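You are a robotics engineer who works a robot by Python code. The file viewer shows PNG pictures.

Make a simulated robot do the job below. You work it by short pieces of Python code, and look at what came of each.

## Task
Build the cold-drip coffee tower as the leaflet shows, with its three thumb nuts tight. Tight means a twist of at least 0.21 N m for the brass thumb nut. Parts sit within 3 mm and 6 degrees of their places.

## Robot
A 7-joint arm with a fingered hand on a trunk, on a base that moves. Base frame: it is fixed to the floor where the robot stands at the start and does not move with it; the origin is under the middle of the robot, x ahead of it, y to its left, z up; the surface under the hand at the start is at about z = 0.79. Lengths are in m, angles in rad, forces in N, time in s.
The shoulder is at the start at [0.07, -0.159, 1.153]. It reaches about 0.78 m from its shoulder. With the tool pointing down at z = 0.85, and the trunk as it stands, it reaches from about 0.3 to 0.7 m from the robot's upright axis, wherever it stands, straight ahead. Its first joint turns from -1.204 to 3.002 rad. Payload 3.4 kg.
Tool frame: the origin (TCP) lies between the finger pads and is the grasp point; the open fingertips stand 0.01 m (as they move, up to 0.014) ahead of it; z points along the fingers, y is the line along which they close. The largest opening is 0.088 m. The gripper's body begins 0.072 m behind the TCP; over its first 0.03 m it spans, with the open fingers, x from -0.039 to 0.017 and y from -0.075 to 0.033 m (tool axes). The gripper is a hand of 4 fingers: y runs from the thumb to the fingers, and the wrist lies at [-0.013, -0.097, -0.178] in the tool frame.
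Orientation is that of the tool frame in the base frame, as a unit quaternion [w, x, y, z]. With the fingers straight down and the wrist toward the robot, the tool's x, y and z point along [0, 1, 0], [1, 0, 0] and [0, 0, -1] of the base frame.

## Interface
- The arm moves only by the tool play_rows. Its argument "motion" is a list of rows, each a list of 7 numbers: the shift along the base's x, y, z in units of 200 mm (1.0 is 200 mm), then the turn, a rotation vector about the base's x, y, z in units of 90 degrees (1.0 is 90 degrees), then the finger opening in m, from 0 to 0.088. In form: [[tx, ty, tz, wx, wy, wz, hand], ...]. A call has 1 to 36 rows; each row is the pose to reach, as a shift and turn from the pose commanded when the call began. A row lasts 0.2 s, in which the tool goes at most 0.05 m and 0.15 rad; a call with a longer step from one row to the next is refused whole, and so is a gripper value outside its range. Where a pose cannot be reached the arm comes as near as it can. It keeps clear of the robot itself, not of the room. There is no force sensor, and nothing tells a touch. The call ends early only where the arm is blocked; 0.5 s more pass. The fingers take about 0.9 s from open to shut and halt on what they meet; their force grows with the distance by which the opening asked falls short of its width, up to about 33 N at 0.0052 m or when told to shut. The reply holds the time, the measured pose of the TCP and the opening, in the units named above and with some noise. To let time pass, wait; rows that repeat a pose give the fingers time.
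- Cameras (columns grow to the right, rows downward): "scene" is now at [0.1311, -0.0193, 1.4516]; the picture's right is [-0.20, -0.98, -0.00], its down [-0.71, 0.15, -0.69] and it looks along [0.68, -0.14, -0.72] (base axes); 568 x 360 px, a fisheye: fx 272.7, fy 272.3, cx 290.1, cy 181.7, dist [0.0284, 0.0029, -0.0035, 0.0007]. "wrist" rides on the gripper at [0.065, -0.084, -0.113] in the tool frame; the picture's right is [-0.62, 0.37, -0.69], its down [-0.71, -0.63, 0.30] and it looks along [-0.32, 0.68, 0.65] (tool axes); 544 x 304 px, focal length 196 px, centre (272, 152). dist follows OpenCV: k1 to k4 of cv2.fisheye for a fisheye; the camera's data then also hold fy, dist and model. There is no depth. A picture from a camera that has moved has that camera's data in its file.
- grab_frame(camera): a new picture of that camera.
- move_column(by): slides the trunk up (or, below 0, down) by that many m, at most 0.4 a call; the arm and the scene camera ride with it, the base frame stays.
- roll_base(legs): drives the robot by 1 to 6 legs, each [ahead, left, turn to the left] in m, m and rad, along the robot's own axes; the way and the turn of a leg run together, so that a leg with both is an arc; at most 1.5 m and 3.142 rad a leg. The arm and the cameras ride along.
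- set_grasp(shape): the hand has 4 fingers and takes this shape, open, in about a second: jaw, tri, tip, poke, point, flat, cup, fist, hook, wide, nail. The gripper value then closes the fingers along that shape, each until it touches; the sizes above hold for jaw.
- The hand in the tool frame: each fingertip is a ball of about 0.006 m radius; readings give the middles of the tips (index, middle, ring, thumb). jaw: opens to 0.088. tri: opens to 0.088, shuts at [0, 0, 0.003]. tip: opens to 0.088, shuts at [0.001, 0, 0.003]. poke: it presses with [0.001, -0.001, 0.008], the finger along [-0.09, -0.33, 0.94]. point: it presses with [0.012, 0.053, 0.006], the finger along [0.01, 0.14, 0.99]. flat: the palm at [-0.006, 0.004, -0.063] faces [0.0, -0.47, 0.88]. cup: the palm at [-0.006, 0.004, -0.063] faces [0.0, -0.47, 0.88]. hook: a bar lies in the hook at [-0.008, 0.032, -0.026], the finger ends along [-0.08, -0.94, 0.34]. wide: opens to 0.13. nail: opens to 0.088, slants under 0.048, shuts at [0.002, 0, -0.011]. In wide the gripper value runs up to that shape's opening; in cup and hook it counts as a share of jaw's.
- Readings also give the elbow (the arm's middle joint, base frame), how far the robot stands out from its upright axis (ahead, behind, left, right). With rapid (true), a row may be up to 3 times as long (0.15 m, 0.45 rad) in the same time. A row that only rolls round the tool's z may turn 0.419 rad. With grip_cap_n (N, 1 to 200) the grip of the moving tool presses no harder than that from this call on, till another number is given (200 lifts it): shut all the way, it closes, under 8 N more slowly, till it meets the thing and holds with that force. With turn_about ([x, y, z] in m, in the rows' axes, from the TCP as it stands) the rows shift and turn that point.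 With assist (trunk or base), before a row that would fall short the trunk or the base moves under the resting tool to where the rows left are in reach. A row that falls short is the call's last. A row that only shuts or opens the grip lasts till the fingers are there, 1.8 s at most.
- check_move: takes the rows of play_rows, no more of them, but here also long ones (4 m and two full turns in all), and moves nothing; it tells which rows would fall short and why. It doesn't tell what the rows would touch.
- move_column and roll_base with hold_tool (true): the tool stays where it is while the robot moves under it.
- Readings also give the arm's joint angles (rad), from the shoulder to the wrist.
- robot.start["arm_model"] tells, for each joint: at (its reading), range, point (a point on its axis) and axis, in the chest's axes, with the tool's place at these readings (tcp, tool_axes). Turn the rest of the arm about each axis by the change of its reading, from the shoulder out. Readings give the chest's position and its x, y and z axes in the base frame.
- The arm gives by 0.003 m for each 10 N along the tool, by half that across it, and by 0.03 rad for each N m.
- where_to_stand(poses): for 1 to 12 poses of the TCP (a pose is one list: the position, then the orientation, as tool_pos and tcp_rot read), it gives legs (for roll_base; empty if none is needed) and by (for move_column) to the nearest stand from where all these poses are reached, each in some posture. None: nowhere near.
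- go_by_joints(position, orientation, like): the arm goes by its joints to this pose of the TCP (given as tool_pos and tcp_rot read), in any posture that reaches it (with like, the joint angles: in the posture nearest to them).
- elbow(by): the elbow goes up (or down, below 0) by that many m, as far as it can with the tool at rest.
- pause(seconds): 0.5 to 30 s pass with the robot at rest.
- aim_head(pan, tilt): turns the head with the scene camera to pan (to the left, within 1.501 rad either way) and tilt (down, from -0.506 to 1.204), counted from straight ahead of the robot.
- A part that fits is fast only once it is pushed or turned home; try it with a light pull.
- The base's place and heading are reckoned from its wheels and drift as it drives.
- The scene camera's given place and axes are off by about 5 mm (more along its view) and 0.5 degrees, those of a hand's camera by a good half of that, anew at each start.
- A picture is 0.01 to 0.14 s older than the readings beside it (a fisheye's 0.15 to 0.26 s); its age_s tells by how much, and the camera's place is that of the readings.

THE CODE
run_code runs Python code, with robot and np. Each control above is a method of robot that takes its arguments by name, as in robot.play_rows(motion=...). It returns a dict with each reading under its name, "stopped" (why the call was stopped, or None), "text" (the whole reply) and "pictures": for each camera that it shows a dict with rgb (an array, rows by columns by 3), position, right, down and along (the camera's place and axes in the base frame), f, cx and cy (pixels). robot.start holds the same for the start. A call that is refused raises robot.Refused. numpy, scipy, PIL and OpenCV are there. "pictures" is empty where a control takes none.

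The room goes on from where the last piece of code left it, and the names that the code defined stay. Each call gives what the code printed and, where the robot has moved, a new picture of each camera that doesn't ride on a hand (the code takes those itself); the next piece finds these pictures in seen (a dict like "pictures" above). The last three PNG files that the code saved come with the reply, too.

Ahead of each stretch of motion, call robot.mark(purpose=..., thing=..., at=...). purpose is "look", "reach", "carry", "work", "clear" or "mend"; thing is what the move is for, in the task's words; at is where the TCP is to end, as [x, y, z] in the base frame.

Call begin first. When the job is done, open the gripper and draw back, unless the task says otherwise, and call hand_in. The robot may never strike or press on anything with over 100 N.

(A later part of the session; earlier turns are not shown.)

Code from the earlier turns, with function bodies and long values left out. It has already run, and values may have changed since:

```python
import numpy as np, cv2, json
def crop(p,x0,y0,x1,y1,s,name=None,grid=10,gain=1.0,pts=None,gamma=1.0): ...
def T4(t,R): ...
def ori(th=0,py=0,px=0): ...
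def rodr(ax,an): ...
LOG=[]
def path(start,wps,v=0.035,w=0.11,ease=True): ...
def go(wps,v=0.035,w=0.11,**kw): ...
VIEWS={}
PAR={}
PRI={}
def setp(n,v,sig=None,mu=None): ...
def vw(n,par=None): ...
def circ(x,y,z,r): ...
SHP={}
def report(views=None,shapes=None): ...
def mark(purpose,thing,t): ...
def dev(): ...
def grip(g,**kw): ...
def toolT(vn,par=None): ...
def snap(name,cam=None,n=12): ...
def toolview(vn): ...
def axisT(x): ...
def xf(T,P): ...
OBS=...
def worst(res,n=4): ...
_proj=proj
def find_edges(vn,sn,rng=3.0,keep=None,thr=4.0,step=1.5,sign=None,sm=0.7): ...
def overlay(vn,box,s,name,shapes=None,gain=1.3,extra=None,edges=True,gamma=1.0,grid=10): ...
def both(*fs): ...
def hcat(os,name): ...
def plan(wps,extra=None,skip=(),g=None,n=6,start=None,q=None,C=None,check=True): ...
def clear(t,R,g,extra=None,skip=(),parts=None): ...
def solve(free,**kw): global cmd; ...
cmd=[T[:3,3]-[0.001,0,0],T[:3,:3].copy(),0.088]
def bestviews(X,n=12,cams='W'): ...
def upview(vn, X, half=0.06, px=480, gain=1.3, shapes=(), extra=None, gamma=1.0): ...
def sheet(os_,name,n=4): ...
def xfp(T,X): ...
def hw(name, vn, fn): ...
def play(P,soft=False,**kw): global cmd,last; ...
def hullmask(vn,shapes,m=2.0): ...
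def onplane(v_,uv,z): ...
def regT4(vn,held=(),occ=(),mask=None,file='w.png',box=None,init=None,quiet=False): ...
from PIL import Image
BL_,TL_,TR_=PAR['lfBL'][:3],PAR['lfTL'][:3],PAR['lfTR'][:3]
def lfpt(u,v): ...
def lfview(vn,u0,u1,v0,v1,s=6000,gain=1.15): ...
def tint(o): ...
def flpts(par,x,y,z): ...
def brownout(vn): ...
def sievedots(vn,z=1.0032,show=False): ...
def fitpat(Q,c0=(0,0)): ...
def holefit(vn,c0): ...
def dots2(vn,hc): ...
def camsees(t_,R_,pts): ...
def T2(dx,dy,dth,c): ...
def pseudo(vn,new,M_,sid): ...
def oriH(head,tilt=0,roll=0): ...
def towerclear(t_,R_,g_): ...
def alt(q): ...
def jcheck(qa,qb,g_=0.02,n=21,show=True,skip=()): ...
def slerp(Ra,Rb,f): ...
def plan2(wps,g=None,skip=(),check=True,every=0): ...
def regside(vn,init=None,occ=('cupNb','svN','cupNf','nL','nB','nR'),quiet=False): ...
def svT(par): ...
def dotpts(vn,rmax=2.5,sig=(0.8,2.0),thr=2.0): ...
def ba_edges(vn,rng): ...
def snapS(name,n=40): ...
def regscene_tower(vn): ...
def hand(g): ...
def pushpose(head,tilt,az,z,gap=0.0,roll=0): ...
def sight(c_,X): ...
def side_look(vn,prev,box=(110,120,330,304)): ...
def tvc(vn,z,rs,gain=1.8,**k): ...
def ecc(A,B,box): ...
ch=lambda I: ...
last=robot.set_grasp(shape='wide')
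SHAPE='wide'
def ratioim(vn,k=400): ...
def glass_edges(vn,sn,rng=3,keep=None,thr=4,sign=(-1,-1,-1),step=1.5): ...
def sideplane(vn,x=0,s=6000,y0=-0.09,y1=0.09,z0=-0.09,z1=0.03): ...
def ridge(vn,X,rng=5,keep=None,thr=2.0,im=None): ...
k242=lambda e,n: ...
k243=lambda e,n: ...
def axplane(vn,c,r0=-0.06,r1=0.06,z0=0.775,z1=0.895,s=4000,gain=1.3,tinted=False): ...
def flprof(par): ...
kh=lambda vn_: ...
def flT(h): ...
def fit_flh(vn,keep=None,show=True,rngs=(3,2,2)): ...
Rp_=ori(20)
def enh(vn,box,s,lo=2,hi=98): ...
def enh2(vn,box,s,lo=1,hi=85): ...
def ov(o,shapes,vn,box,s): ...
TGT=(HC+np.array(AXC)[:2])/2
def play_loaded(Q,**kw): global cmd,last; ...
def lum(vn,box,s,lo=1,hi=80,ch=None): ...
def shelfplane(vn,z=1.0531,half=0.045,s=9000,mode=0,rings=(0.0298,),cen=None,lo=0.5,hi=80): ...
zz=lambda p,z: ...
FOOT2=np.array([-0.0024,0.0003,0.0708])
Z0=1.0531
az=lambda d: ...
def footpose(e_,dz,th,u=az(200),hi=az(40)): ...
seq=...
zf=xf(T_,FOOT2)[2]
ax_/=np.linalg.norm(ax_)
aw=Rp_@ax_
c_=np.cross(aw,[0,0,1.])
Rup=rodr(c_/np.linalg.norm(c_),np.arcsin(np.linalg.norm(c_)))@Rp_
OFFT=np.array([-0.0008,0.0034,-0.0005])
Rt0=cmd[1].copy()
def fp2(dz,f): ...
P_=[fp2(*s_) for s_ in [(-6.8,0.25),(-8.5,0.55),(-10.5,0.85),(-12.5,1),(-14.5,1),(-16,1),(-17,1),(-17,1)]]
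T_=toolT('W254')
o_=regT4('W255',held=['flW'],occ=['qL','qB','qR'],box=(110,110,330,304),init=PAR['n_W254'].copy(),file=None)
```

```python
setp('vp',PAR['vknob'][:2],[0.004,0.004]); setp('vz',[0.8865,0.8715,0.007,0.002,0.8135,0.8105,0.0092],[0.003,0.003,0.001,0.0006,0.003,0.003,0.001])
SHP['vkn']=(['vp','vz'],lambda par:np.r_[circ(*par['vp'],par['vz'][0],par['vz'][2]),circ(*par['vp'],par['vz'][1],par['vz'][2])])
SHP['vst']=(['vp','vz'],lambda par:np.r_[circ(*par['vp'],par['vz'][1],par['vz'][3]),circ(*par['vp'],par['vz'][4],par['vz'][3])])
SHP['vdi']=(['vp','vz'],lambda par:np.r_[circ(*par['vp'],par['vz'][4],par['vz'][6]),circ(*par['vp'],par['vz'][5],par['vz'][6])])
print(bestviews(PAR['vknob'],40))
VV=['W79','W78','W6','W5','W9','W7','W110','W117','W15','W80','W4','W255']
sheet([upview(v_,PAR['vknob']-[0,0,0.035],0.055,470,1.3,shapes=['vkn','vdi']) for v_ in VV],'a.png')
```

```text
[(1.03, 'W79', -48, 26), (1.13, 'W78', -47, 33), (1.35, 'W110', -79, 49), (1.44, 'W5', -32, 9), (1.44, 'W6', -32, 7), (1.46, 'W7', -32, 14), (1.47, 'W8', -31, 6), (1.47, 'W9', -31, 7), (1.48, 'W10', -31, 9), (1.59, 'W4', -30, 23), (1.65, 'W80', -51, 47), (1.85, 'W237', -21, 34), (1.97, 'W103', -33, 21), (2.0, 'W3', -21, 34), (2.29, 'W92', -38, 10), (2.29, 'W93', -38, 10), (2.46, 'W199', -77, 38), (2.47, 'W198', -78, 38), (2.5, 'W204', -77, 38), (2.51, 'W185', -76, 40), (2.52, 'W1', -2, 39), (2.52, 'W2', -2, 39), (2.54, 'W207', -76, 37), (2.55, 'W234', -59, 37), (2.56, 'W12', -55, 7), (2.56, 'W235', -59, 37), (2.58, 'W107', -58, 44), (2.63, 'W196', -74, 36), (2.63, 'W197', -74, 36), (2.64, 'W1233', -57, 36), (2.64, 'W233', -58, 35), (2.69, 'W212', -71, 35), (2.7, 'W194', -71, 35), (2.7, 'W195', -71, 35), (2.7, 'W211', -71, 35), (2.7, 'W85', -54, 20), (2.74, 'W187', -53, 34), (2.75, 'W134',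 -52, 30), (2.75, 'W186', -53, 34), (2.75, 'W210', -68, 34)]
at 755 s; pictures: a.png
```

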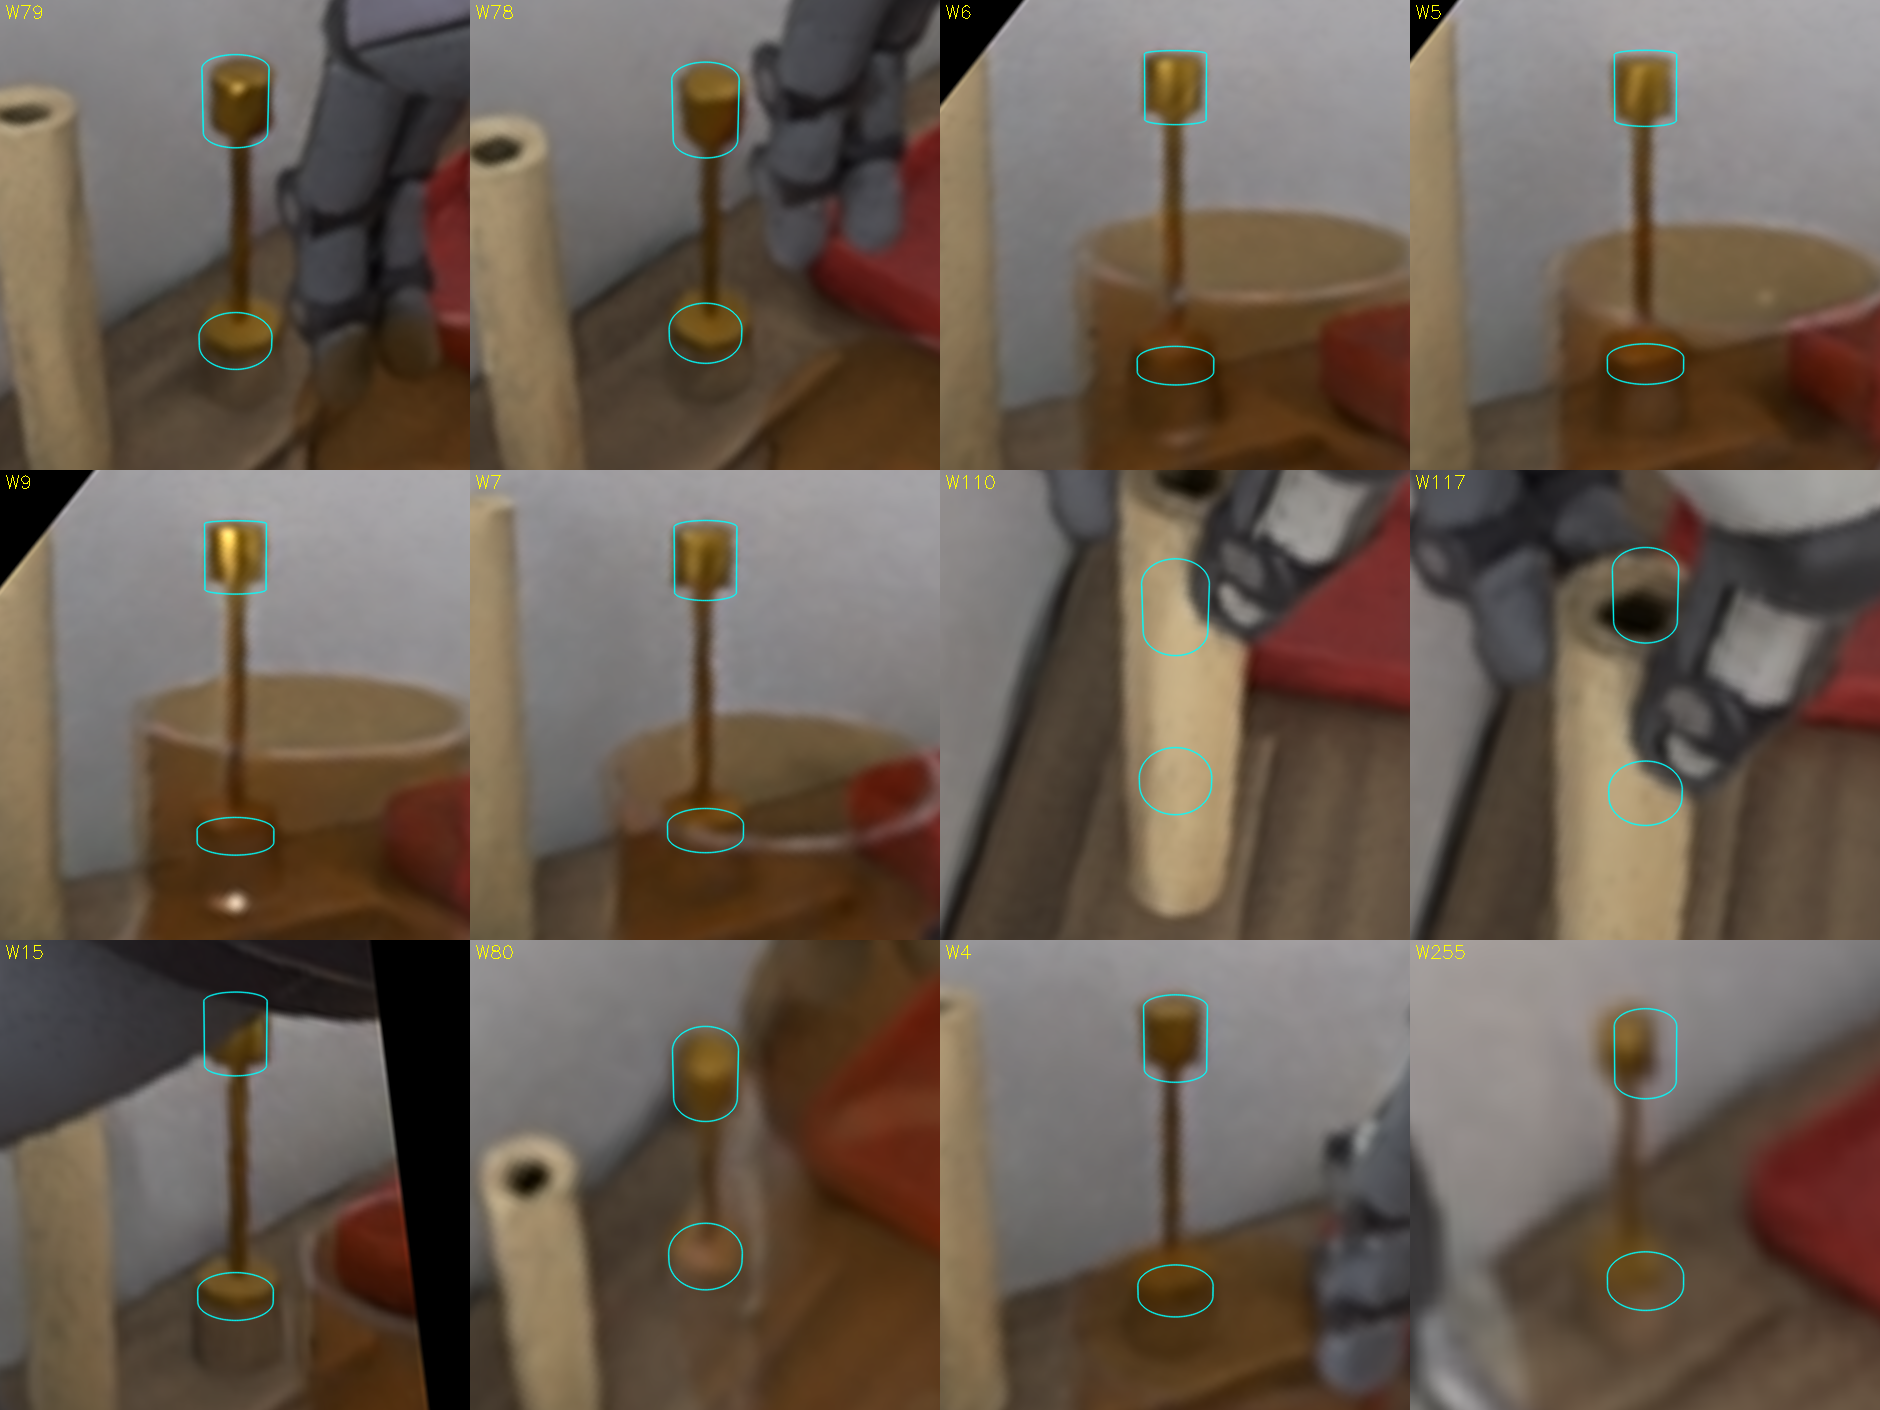

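```python
PAR['vz'][:]=[0.886,0.874,0.006,0.002,0.8175,0.8145,0.0092]; PRI['vz']=(PAR['vz'].copy(),np.array([.003,.003,.001,.0006,.003,.002,.001]))
VK=['W79','W78','W6','W5','W9','W7','W4','W10','W8']; VD=['W79','W78','W15']
for rng_ in (2,1.5,1.2):
    for v_ in VK: find_edges(v_,'vkn',rng_,sign=(0,0.3,1),thr=6,step=1.0,keep=hullmask(v_,['vst'],1.5))
    for v_ in VD: find_edges(v_,'vdi',rng_,sign=(-1,-0.7,1),thr=4,step=1.0,keep=hullmask(v_,['vst'],1.5))
    solve(['vp','vz']+['n_'+v_ for v_ in ('W79','W78','W15')],shapes=['vkn','vdi'],show=['vp','vz'] if rng_==1.2 else False)
report(shapes=['vkn','vdi'])
sheet([upview(v_,PAR['vknob']-[0,0,0.035],0.055,470,1.3,shapes=['vkn','vdi','vst']) for v_ in ('W79','W78','W9','W15')],'a.png')
OBS['flaskT']=(TGT[0],TGT[1],0.042,1.121)
SH_=SHAPE; SHAPE='tri'
for yw_,px_ in ((-45,0),(-45,-3),(-60,0),(-30,0),(-75,0)):
    Rv_=ori(yw_,0,px_); tv_=np.r_[PAR['vp'],0.882]
    wps=[(cmd[0]+[0,0,0.045],cmd[1],0.104),(np.array([0.66,-0.22,1.13]),slerp(cmd[1],Rv_,0.4),0.05),(tv_+[-0.02,0.01,0.09],Rv_,0.035),(tv_+[0,0,0.03],Rv_,0.03),(tv_,Rv_,0.028)]
    print(yw_,px_); plan(wps,skip=('valve','flaskT'))
SHAPE=SH_
```

```text
vp [ 0.8313 -0.4021] sd [0.5 0.3]
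vz [0.8856 0.8736 0.0065 0.002  0.8184 0.8168 0.0091] sd [0.1 0.2 0.  0.6 0.4 0.4 0.1]
cost 152 n 495
('W79', 'vkn') 47 mean 0.03 mad 0.10; ('W78', 'vkn') 42 mean 0.05 mad 0.16; ('W6', 'vkn') 44 mean 0.12 mad 0.20; ('W5', 'vkn') 41 mean -0.20 mad 0.32; ('W9', 'vkn') 42 mean 0.05 mad 0.39; ('W7', 'vkn') 38 mean 0.12 mad 0.20; ('W4', 'vkn') 31 mean 0.16 mad 0.42; ('W10', 'vkn') 41 mean -0.08 mad 0.16; ('W8', 'vkn') 41 mean -0.32 mad 0.47; ('W79', 'vdi') 36 mean 0.03 mad 0.07; ('W78', 'vdi') 34 mean 0.02 mad 0.06; ('W15', 'vdi') 31 mean 0.03 mad 0.07; 
-45 0
[('fing/wall', 9.3), ('palm/wall', 20.6), ('fing/rodB', 37.4), ('fing/nutB', 37.5), ('thumb/wall', 44.3), ('cam/wall', 45.4)] | margin [0.28 0.64 1.72 0.46 1.01 1.21 0.97] | q [ 1.62  0.24  0.43  0.68  1.84  0.73 -1.74] sw 26 | every row is in reach
-45 -3
[('fing/wall', 10.3), ('palm/wall', 23.0), ('fing/rodB', 37.4), ('fing/nutB', 37.5), ('thumb/wall', 47.1), ('thumb/nutR', 49.5)] | margin [0.27 0.63 1.72 0.46 1.01 1.22 0.97] | q [ 1.65  0.23  0.38  0.75  1.75  0.7  -1.61] sw 24 | every row is in reach
-60 0
[('cam/wall', 15.9), ('fing/wall', 16.0), ('palm/wall', 24.0), ('fing/rodB', 37.4), ('fing/nutB', 37.5), ('thumb/wall', 40.1)] | margin [0.27 0.51 1.72 0.21 0.87 1.03 0.97] | q [ 1.43  0.11  0.45  0.25  2.    0.98 -1.75] sw 26 | every row is in reach
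-30 0
[('fing/wall', 4.8), ('palm/wall', 18.1), ('fing/rodB', 37.4), ('fing/nutB', 37.5), ('thumb/wall', 47.8), ('thumb/nutR', 49.5)] | margin [0.29 0.67 1.72 0.46 1.01 1.27 0.97] | q [ 1.67  0.33  0.47  0.81  1.77  0.55 -1.93] sw 30 | every row is in reach
-75 0
[('cam/wall', -12.7), ('fing/wall', 24.3), ('palm/wall', 28.1), ('thumb/wall', 35.5), ('fing/rodB', 37.4), ('fing/nutB', 37.5)] | margin [0.26 0.44 1.72 0.17 0.61 0.77 0.97] | q [ 1.35  0.04  0.22  0.2   2.25  1.14 -1.61] sw 47 | would fall short: row 4, 5 (row 4: the arm is stretched; short by 0.027 m and 0.0 rad; no clear posture reaches the last pose from here; it does with the base 0.1 m ahead and 0.0 to the left; it does with the tool turned by [-0.035, -0.524, 0.0] rad about the base axes; with assist the robot looks for a place from which the rows are in reach)
at 755 s; pictures: scene, a.png
```

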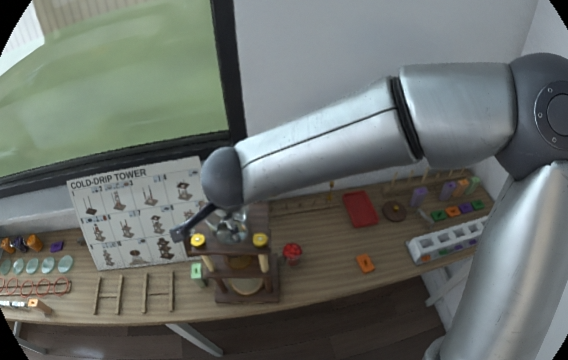

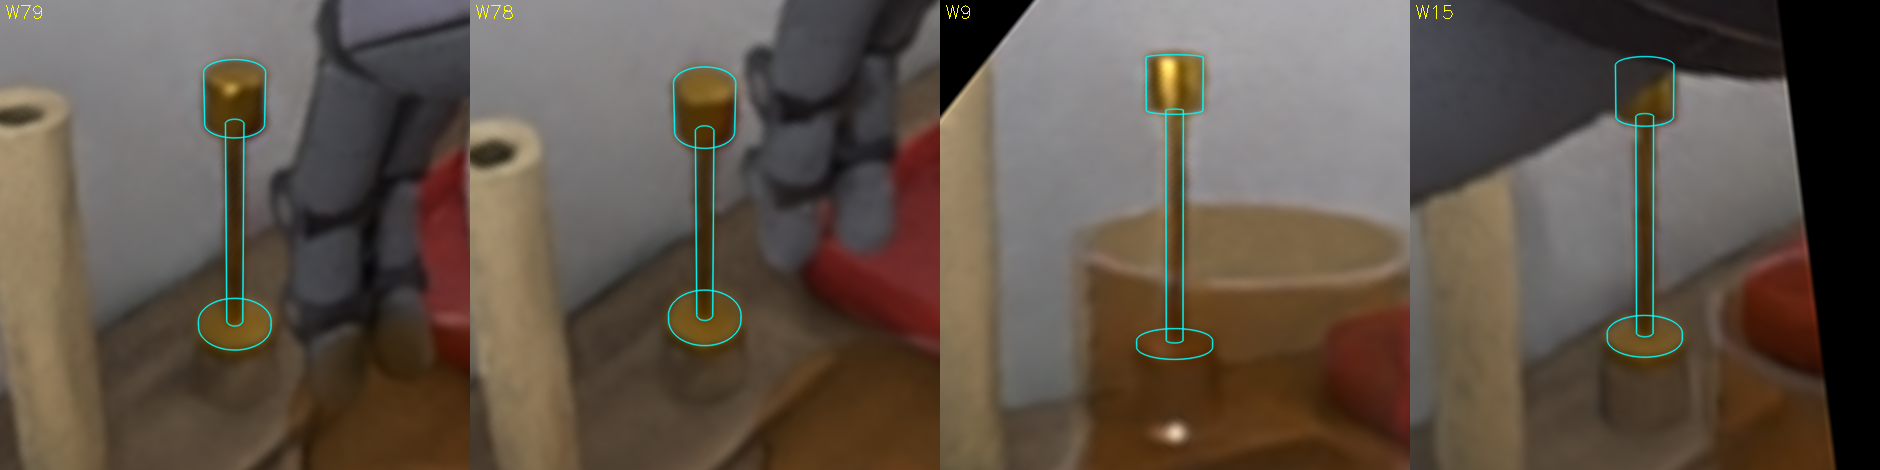

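```python
Rv_=ori(-47,0,-2); tv_=np.r_[PAR['vp'],0.881]; th_=tv_+[-0.030,0.005,0.050]
wps=[(cmd[0]+[0,0,0.018],cmd[1],0.104),(cmd[0]+[0.003,-0.006,0.046],cmd[1],0.104),(np.array([0.655,-0.20,1.150]),slerp(cmd[1],Rv_,0.35),0.09),(np.array([0.765,-0.36,1.02]),slerp(cmd[1],Rv_,0.9),0.088),(th_,Rv_,0.088)]
plan(wps,skip=('flaskT',)); plan(wps[1:],start=wps[1],check=False)
for r_,c_ in LOG:
    if r_.get('shape')=='tri' and 0.004<r_['opening']<0.014 and c_[2]==0: print(r_['time'],r_['opening'],r_['fingertips']); break
mark('clear','glass flask',wps[1][0])
P_=path(cmd,wps,0.035,0.11); print(len(P_),[p[0].round(3).tolist() for p in P_[:4]])
```

```text
[('fing/wall', 32.3), ('fing/rodB', 40.1), ('fing/valve', 40.8), ('fing/nutB', 43.5), ('thumb/nutR', 49.5), ('thumb/rodR', 52.3)] | margin [0.27 0.67 1.72 0.46 1.01 1.19 0.94] | q [ 1.92  0.27  0.31  1.11  1.7   0.73 -1.44] sw 22 | every row is in reach
[('thumb/flaskT', 30.3), ('fing/wall', 32.3), ('fing/flaskT', 33.7), ('fing/valve', 40.8), ('palm/wall', 52.5), ('thumb/valve', 71.1)] | margin [0.26 0.66 1.75 0.51 1.   1.2  0.95] | q [ 1.92  0.26  0.3   1.11  1.71  0.72 -1.44] sw 21 | 
94.4 0.0137 [[0.0062, 0.0123, 0.0028], [-0.0074, 0.0123, 0.0038], [-0.0212, -0.0056, -0.0478], [0.0001, -0.0124, 0.002]]
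17 [[0.596, -0.1, 1.126], [0.6, -0.109, 1.154], [0.615, -0.135, 1.154], [0.628, -0.157, 1.153]]
at 755 s; pictures: scene
```

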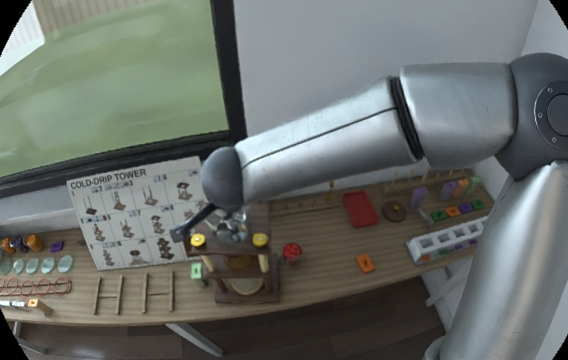

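```python
t_=cmd[0].copy(); R_=cmd[1].copy()
mark('clear','glass flask',t_+[0,0,0.04])
play([(t_+[0,0,dz],R_,0.104) for dz in (0.010,0.026,0.040)])
snap('W256',n=20)
wps=[(np.array([0.612,-0.125,1.158]),slerp(R_,Rv_,0.08),0.1),(np.array([0.665,-0.21,1.145]),slerp(R_,Rv_,0.4),0.09),(np.array([0.765,-0.36,1.02]),slerp(R_,Rv_,0.9),0.088),(th_,Rv_,0.088)]
plan(wps)
mark('reach','brass valve',tv_)
go(wps,0.04,0.12); 
last=robot.set_grasp(shape='tri'); SHAPE='tri'; cmd[2]=0.088; print(last['fingertips'],last['opening']); dev()
snap('W257',n=20); snapS('S257')
hcat([overlay('W257',(170,100,310,240),6.5,None,shapes=['vkn','vdi','vst'],gain=1.3,edges=False),crop(vw('S257'),180,170,290,310,6.5,gain=1.3)],'a.png')
```

```text
t 756.3 pos [ 0.5945 -0.0976  1.1478] err mm [-1.3  2.3 -0.5] mrad [ 2. -5.  1.] open 0.1035 stopped None
[('thumb/flaskT', 29.1), ('fing/flaskT', 30.2), ('fing/wall', 32.3), ('fing/valve', 40.8), ('palm/wall', 52.5), ('thumb/valve', 71.1)] | margin [0.28 0.68 1.72 0.51 1.01 1.18 0.98] | q [ 1.91  0.28  0.32  1.11  1.69  0.73 -1.44] sw 23 | every row is in reach
t 759.5 pos [ 0.8021 -0.395   0.9292] err mm [ 0.8  2.1 -1.8] mrad [-4. -1.  4.] open 0.0829 stopped None
[[0.0072, 0.05, 0.0008], [-0.0068, 0.0505, 0.0033], [-0.0205, -0.0059, -0.0423], [-0.0008, -0.05, 0.0012]] 0.0786
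  actual [ 0.8014 -0.395   0.9284] dev mm [ 0.1  2.1 -2.6] mrad [-3.   1.3  3.6]
at 767 s; pictures: scene, a.png
```

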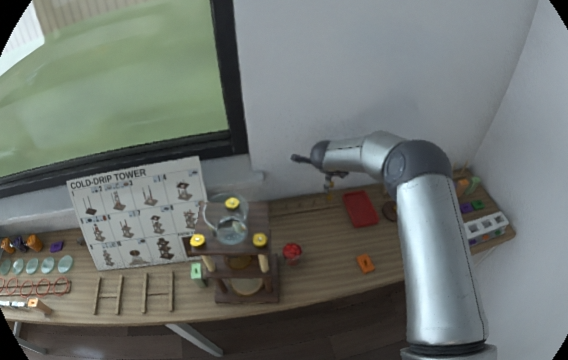

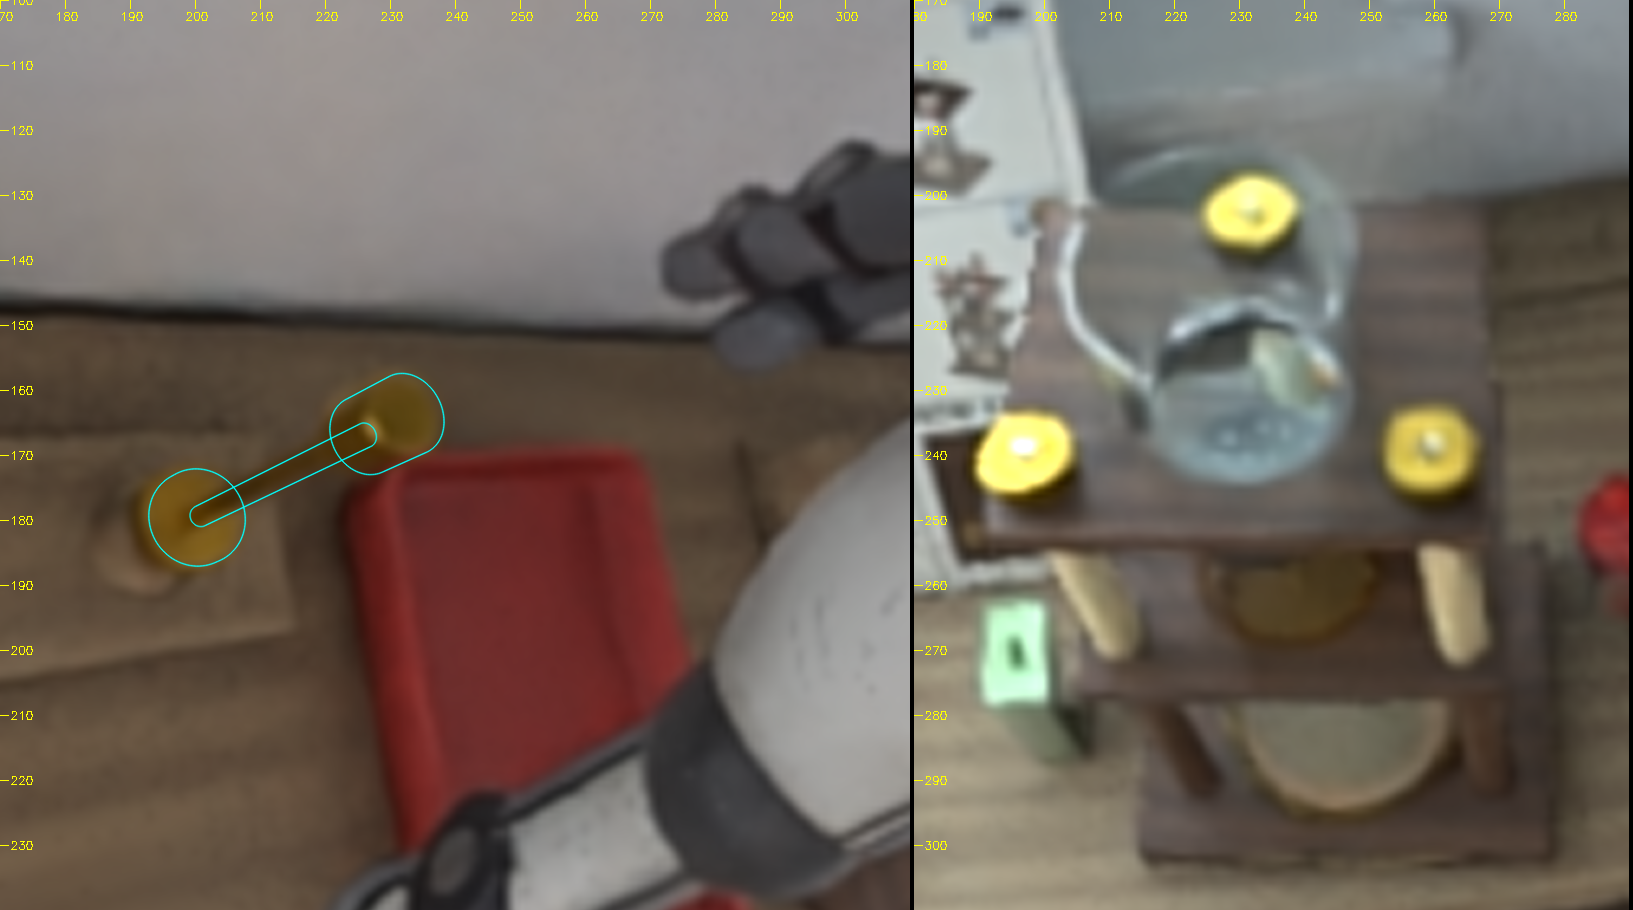

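```python
def reg_valve(vn,keep=None):
    setp('n_'+vn,PAR['n_'+vn],[.002]*3+[.003]*3,mu=[0]*6)
    for rng_ in (2.5,1.5,1.2):
        k_=hullmask(vn,['vst'],1.5); k_=k_ if keep is None else both(k_,keep)
        find_edges(vn,'vkn',rng_,sign=(-0.3,-0.3,1),thr=4,step=1.0,keep=k_); find_edges(vn,'vdi',rng_,sign=(-0.5,-0.4,1),thr=4,step=1.0,keep=k_)
        solve(['n_'+vn],views=[vn],shapes=['vkn','vdi'],show=False)
    report(views=[vn]); T_=toolT(vn); print('n',(PAR['n_'+vn]*1000).round(1),'tool-cmd',((T_[:3,3]-VIEWS[vn]['cmd'][0])*1000).round(1),'knob in tool',(xf(np.linalg.inv(T_),np.r_[PAR['vp'],0.8796])*1000).round(1))
reg_valve('W257'); off_=toolT('W257')[:3,3]-cmd[0]
tg_=np.r_[PAR['vp'],0.8796]-Rv_@np.array([0,0,0.0015])-off_*[1,1,0.8]
wps=[(tg_+[-0.010,0.002,0.030],Rv_,0.040),(tg_+[0,0,0.014],Rv_,0.029),(tg_,Rv_,0.028)]
plan(wps,skip=('valve',))
P_=path(cmd,wps,0.012,0.1); print([(p[0].round(3).tolist(),round(p[2],3)) for p in P_])
for p in P_: print(worst(clear(p[0],p[1],p[2],skip=('valve',)),1),end=' ')
overlay('W257',(170,140,260,210),10,'a.png',shapes=['vkn','vdi','vst'],gain=1.6)
```

```text
('W257', 'vkn') 37 mean -0.17 mad 0.17; ('W257', 'vdi') 42 mean 0.20 mad 0.20; 
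n [ 0.4 -0.7  1.2 -0.6  2.4 -2.2] tool-cmd [ 0.8  0.8 -2.7] knob in tool [17.6 22.4 49.5]
[('fing/wall', 11.7), ('palm/wall', 23.4), ('cam/wall', 45.2), ('thumb/wall', 46.4), ('wrist/wall', 64.1), ('thumb/table', 83.5)] | margin [1.07 0.63 2.15 0.69 1.09 1.26 1.37] | q [ 1.65  0.23  0.41  0.73  1.77  0.74 -1.63] sw 25 | every row is in reach
[([0.807, -0.398, 0.927], 0.073), ([0.815, -0.4, 0.919], 0.05), ([0.823, -0.401, 0.91], 0.037), ([0.83, -0.403, 0.901], 0.03), ([0.83, -0.403, 0.889], 0.028), ([0.83, -0.403, 0.883], 0.028)]
[('fing/wall', 29.0)] [('fing/wall', 23.7)] [('fing/wall', 17.9)] [('fing/wall', 12.1)] [('fing/wall', 11.8)] [('fing/wall', 11.8)]
at 769 s; pictures: scene, a.png
```

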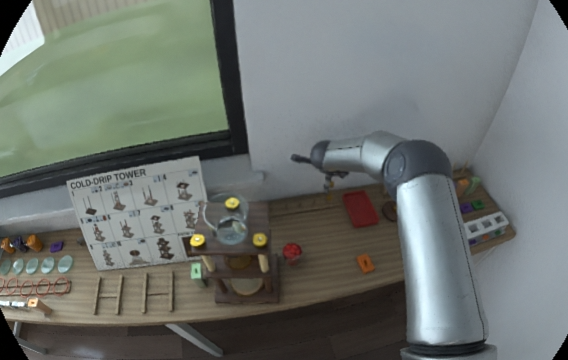

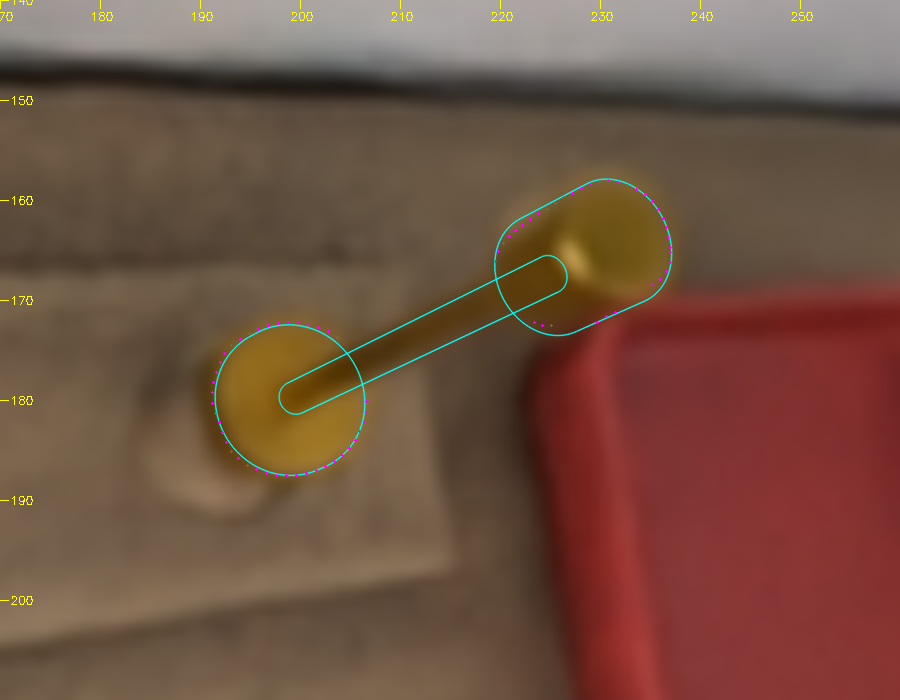

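```python
w_=onplane(vw('W257'),[(180,147.3),(250,149.8)],0.7902); print('bench back edge',w_.round(4))
assert w_[:,0].min()>0.874
mark('reach','brass valve',tg_)
play(P_+[P_[-1]],grip_cap_n=6); dev(); print(last['fingertips'])
snap('W258',n=20); PAR['n_W258'][:]=PAR['n_W257']
overlay('W258',(205,140,305,230),10,'a.png',shapes=['vkn','vdi','vst'],gain=1.6,edges=False)
```

```text
bench back edge [[ 0.8826 -0.3956  0.7902]
 [ 0.8849 -0.5201  0.7902]]
t 771.4 pos [ 0.8295 -0.4002  0.8834] err mm [-0.9  2.7  0.2] mrad [-3.  2.  4.] open 0.0288 stopped None
  actual [ 0.8296 -0.4001  0.8817] dev mm [-0.8  2.8 -1.5] mrad [-3.4  1.1  4.2]
[[0.0073, 0.0203, 0.0043], [-0.0076, 0.0212, 0.0027], [-0.0213, -0.0061, -0.0474], [0.0001, -0.0211, 0.0026]]
at 771 s; pictures: scene, a.png
```

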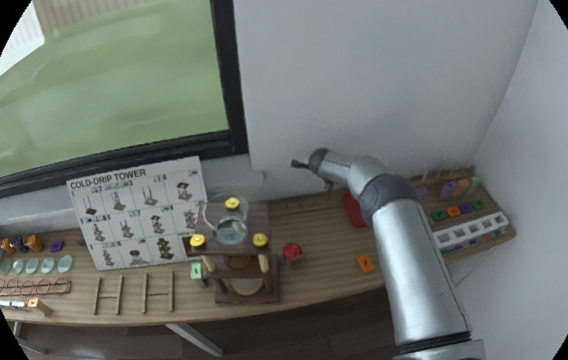

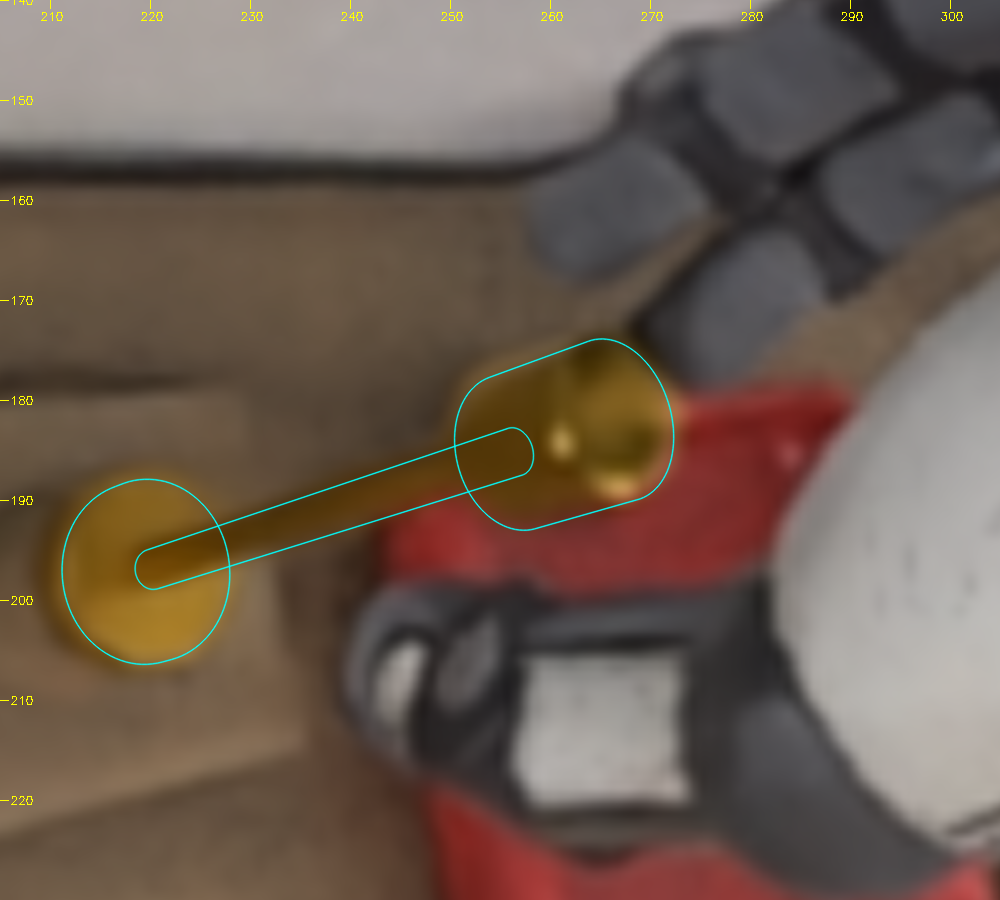

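```python
reg_valve('W258')
overlay('W258',(205,160,285,215),12,'a.png',shapes=['vkn','vdi','vst'],gain=1.6)
Ti=np.linalg.inv(toolT('W258')); print((xf(Ti,np.r_[PAR['vp'],0.8856])*1000).round(1),(xf(Ti,np.r_[PAR['vp'],0.8184])*1000).round(1))
```

```text
('W258', 'vkn') 52 mean -0.41 mad 0.45; ('W258', 'vdi') 49 mean 0.29 mad 0.29; 
n [ 0.6 -0.2  2.7 -0.5  2.1 -1.9] tool-cmd [-0.3  0.1 -2.4] knob in tool [1.2 0.3 1.2]
[ 1.2  0.5 -4.8] [ 1.6 -2.  62.4]
at 771 s; pictures: a.png
```

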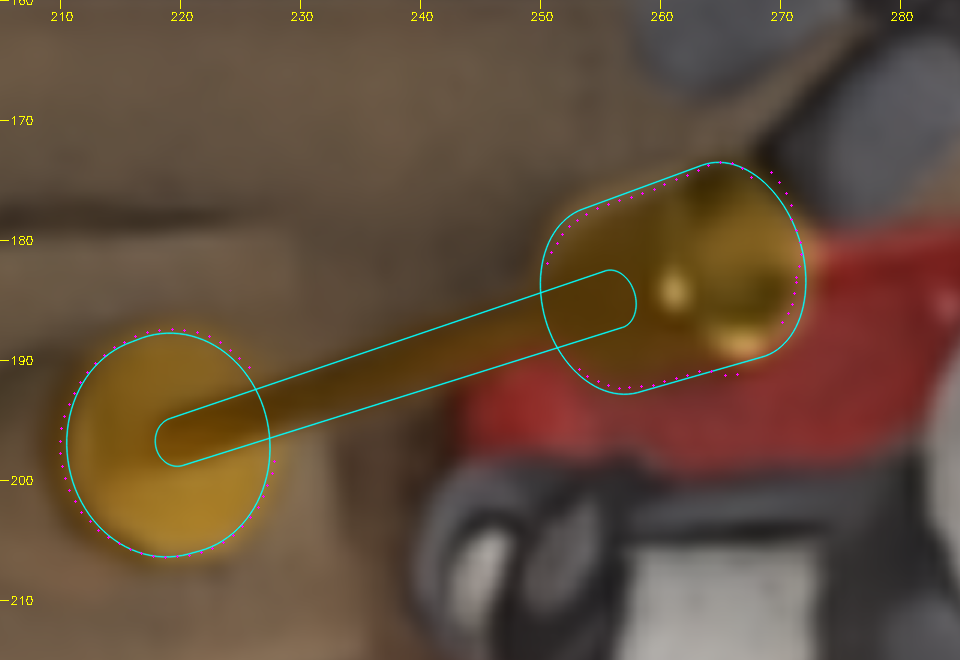

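```python
grip(0.0,grip_cap_n=6); print(last['fingertips'])
snap('W259',n=20); PAR['n_W259'][:]=PAR['n_W258']
o1=overlay('W259',(200,150,295,225),10,None,shapes=['vkn','vdi','vst'],gain=1.6,edges=False)
assert 0.007<last['opening']<0.016
mark('carry','brass valve',np.r_[TGT,1.11])
t_=cmd[0].copy()
play([(t_+[0,0,dz],Rv_,0.0) for dz in (0.003,0.009,0.017,0.026,0.033,0.033)],grip_cap_n=6); dev(); print(last['fingertips'])
snap('W260',n=30); PAR['n_W260'][:]=PAR['n_W258']
hcat([o1,crop(vw('W260'),190,150,285,225,10,gain=1.6)],'a.png')
```

```text
t 772.8 pos [ 0.8303 -0.4002  0.8816] err mm [-0.1  2.6 -1.6] mrad [-3.  2.  4.] open 0.0057 stopped None
[[0.0078, 0.0068, 0.0037], [-0.0082, 0.009, 0.0039], [-0.0211, -0.0063, -0.0481], [-0.0002, -0.011, 0.0017]]
Traceback (most recent call last):
  File "code495", line 4, in <module>
    assert 0.007<last['opening']<0.016
           ^^^^^^^^^^^^^^^^^^^^^^^^^^^
AssertionError
at 773 s; pictures: scene
```

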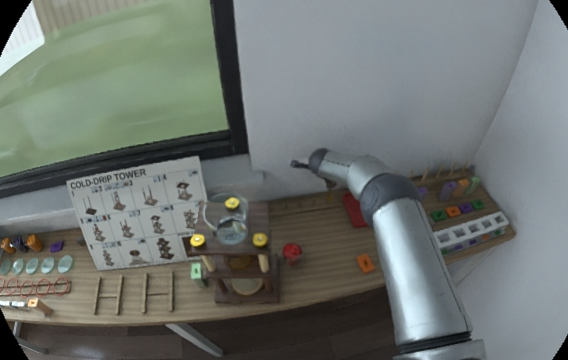

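```python
hcat([o1,crop(vw('W259'),200,150,295,225,10,gain=1.8)],'a.png'); print(_proj(vw('T246'),np.array(last['fingertips'])).round(1))
```

```text
[[257.2 172.7]
 [270.2 183.7]
 [328.6 198.6]
 [255.8 195.6]]
at 773 s; pictures: a.png
```

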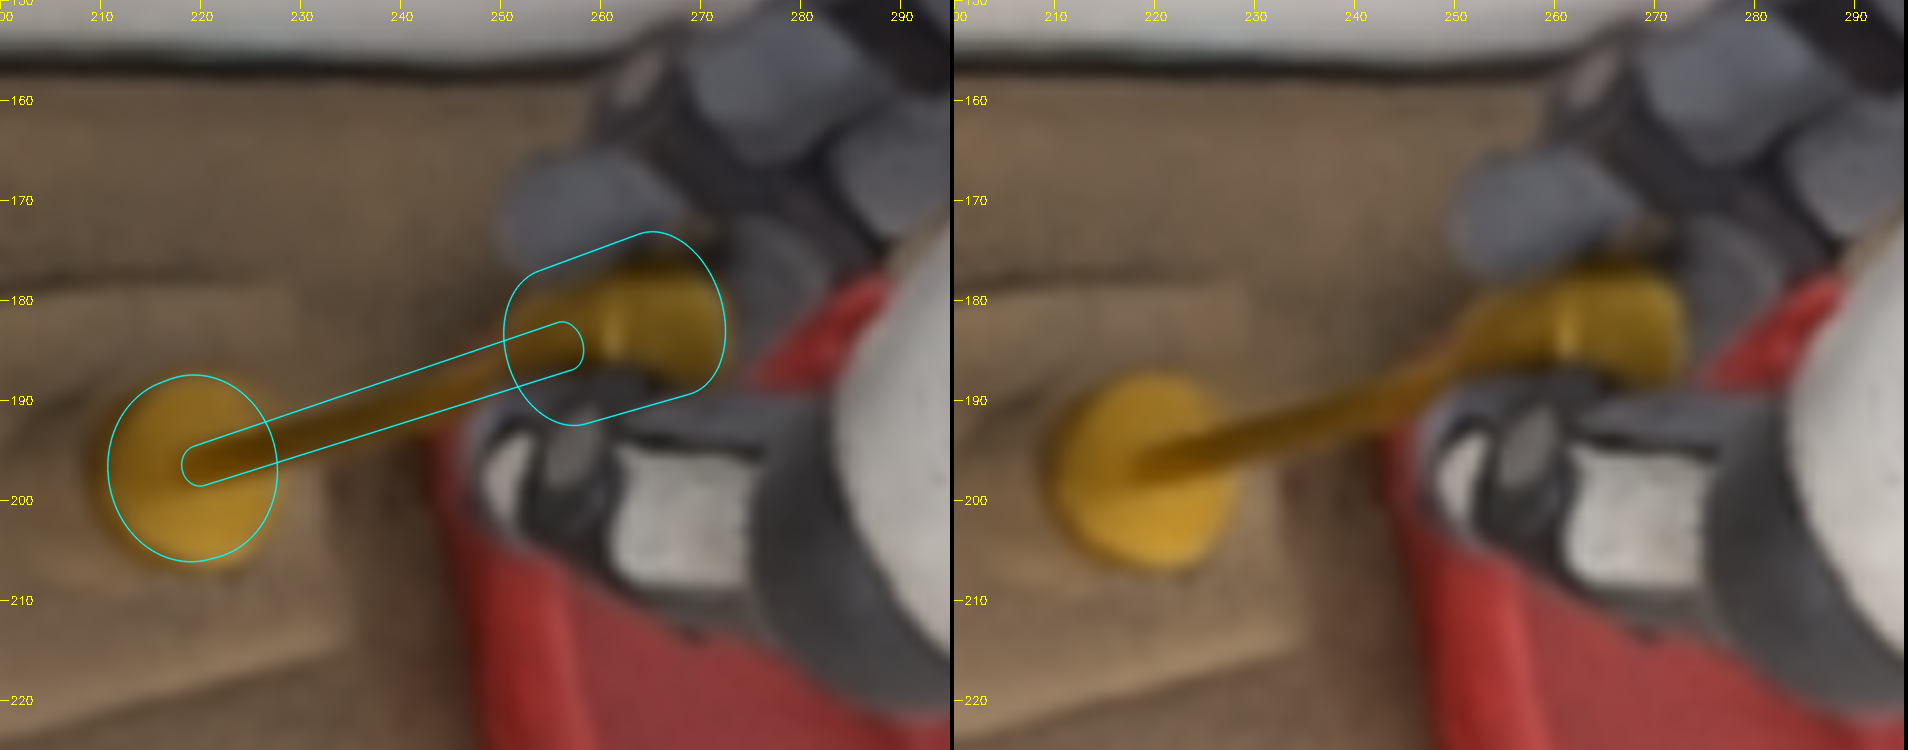

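```python
mark('carry','brass valve',np.r_[TGT,1.11])
t_=cmd[0].copy()
play([(t_+[0,0,dz],Rv_,0.0) for dz in (0.003,0.009,0.017,0.026,0.033,0.033)],grip_cap_n=6); dev(); print(last['fingertips'])
snap('W260',n=30); PAR['n_W260'][:]=PAR['n_W258']
hcat([crop(vw('W259'),190,150,285,225,10,gain=1.8),crop(vw('W260'),190,150,285,225,10,gain=1.8)],'a.png')
```

```text
t 774.3 pos [ 0.831  -0.3996  0.9156] err mm [ 0.6  3.3 -0.6] mrad [-3.  2.  4.] open 0.006 stopped None
  actual [ 0.8302 -0.3998  0.9146] dev mm [-0.3  3.1 -1.6] mrad [-3.4  1.2  4.3]
[[0.0078, 0.0068, 0.0037], [-0.0064, 0.0098, 0.0033], [-0.0211, -0.004, -0.0548], [-0.0002, -0.011, 0.0017]]
at 774 s; pictures: scene, a.png
```

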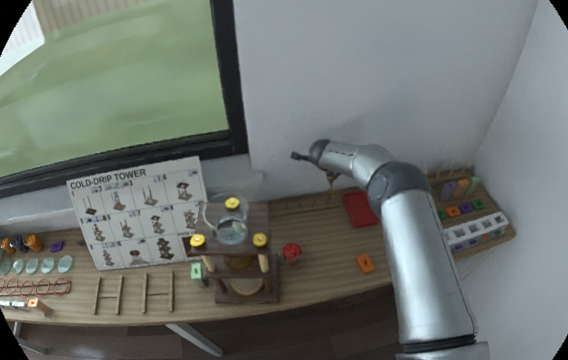

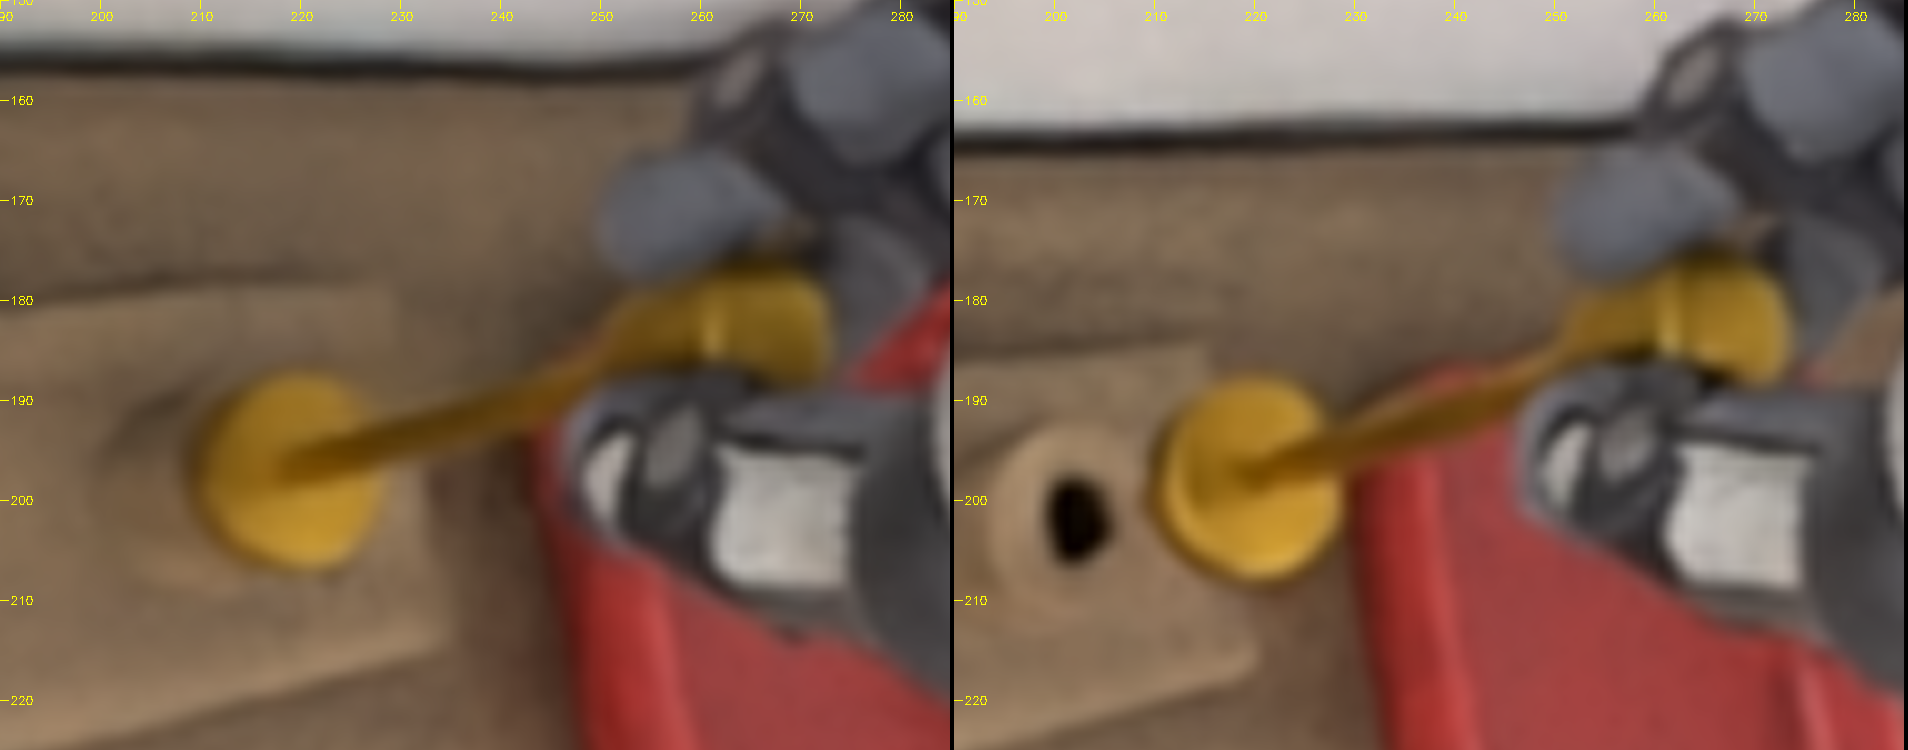

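```python
def vT(h):
    R_=rodr([1,0,0],h[3])@rodr([0,1,0],h[4]); return T4(np.array([h[0],h[1],0])+R_@[0,0,h[2]],R_)   # origin: knob top, z down the stem
VD_=0.8856-0.8184
SHP['vHk']=(['vh'],lambda par:xfp(vT(par['vh']),np.r_[circ(0,0,0.0003,0.0061),circ(0,0,0.0117,0.0061)]))
SHP['vHs']=(['vh'],lambda par:xfp(vT(par['vh']),np.r_[circ(0,0,0.012,0.002),circ(0,0,VD_,0.002)]))
SHP['vHd']=(['vh'],lambda par:xfp(vT(par['vh']),np.r_[circ(0,0,VD_,0.0093),circ(0,0,VD_+0.0016,0.0093)]))
def fit_vh(vn,prior,sd=(0.0012,0.0012,0.0006,0.05,0.05),dsign=(-0.5,-0.4,1),box=(200,165,285,215)):
    tn=toolview(vn); setp('vh',prior,sd)
    for rng_ in (2.5,1.5,1.2):
        k_=hullmask(tn,['vHs'],1.5)
        find_edges(tn,'vHk',rng_,sign=(-0.5,-0.4,1),thr=4,step=1.0,keep=lambda e,n:(e[:,0]>264)&(e[:,1]<187)); find_edges(tn,'vHd',rng_,sign=dsign,thr=4,step=1.0,keep=k_)
        solve(['vh'],views=[tn],shapes=['vHk','vHd'],show=False)
    report(views=[tn]); print(vn,'vh',(PAR['vh']*1000).round(1),'disc',(xf(vT(PAR['vh']),[0,0,VD_])*1000).round(1),'peg',(xf(vT(PAR['vh']),[0,0,VD_+0.012])*1000).round(1))
    return overlay(tn,box,7.5,None,shapes=['vHk','vHs','vHd'],gain=1.6)
hcat([fit_vh(v_,[0.0003,0.0003,-0.0048,0.03,0.005]) for v_ in ('W258','W259','W260')],'a.png')
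snapS('S260',60); hcat([enh2('S260',(305,150,355,205),14,1,99),cv2.resize(lfview('W60',0.12,0.26,0.66,0.76,14000),None,fx=1,fy=1)],'b.png')
print(bestviews(TL_+0.17*(TR_-TL_)+0.72*(BL_-TL_),8))
```

```text
('T258', 'vHk') 13 mean 0.02 mad 0.09; ('T258', 'vHd') 51 mean 0.15 mad 0.15; 
W258 vh [ 0.5  0.9 -5.4 50.6 23.2] disc [ 1.9 -2.2 61.7] peg [ 2.2 -2.8 73.7]
('T259', 'vHk') 17 mean -0.05 mad 0.19; ('T259', 'vHd') 50 mean 0.08 mad 0.13; 
W259 vh [-0.3 -0.1 -5.2 33.5 30.5] disc [ 1.6 -2.2 62. ] peg [ 1.9 -2.6 73.9]
('T260', 'vHk') 17 mean 0.06 mad 0.17; ('T260', 'vHd') 51 mean 0.28 mad 0.28; 
W260 vh [-0.1  0.1 -5.5 47.3 19.2] disc [ 1.1 -2.8 61.6] peg [ 1.3 -3.4 73.6]
[(1.52, 'W138', -16, 10), (1.53, 'W139', -16, 10), (1.56, 'W137', -16, 17), (1.56, 'W140', -16, 15), (1.86, 'W21', -9, 28), (2.12, 'W180', 18, 60), (2.42, 'W136', 21, 49), (2.48, 'W181', 56, 47)]
at 774 s; pictures: a.png, b.png
```

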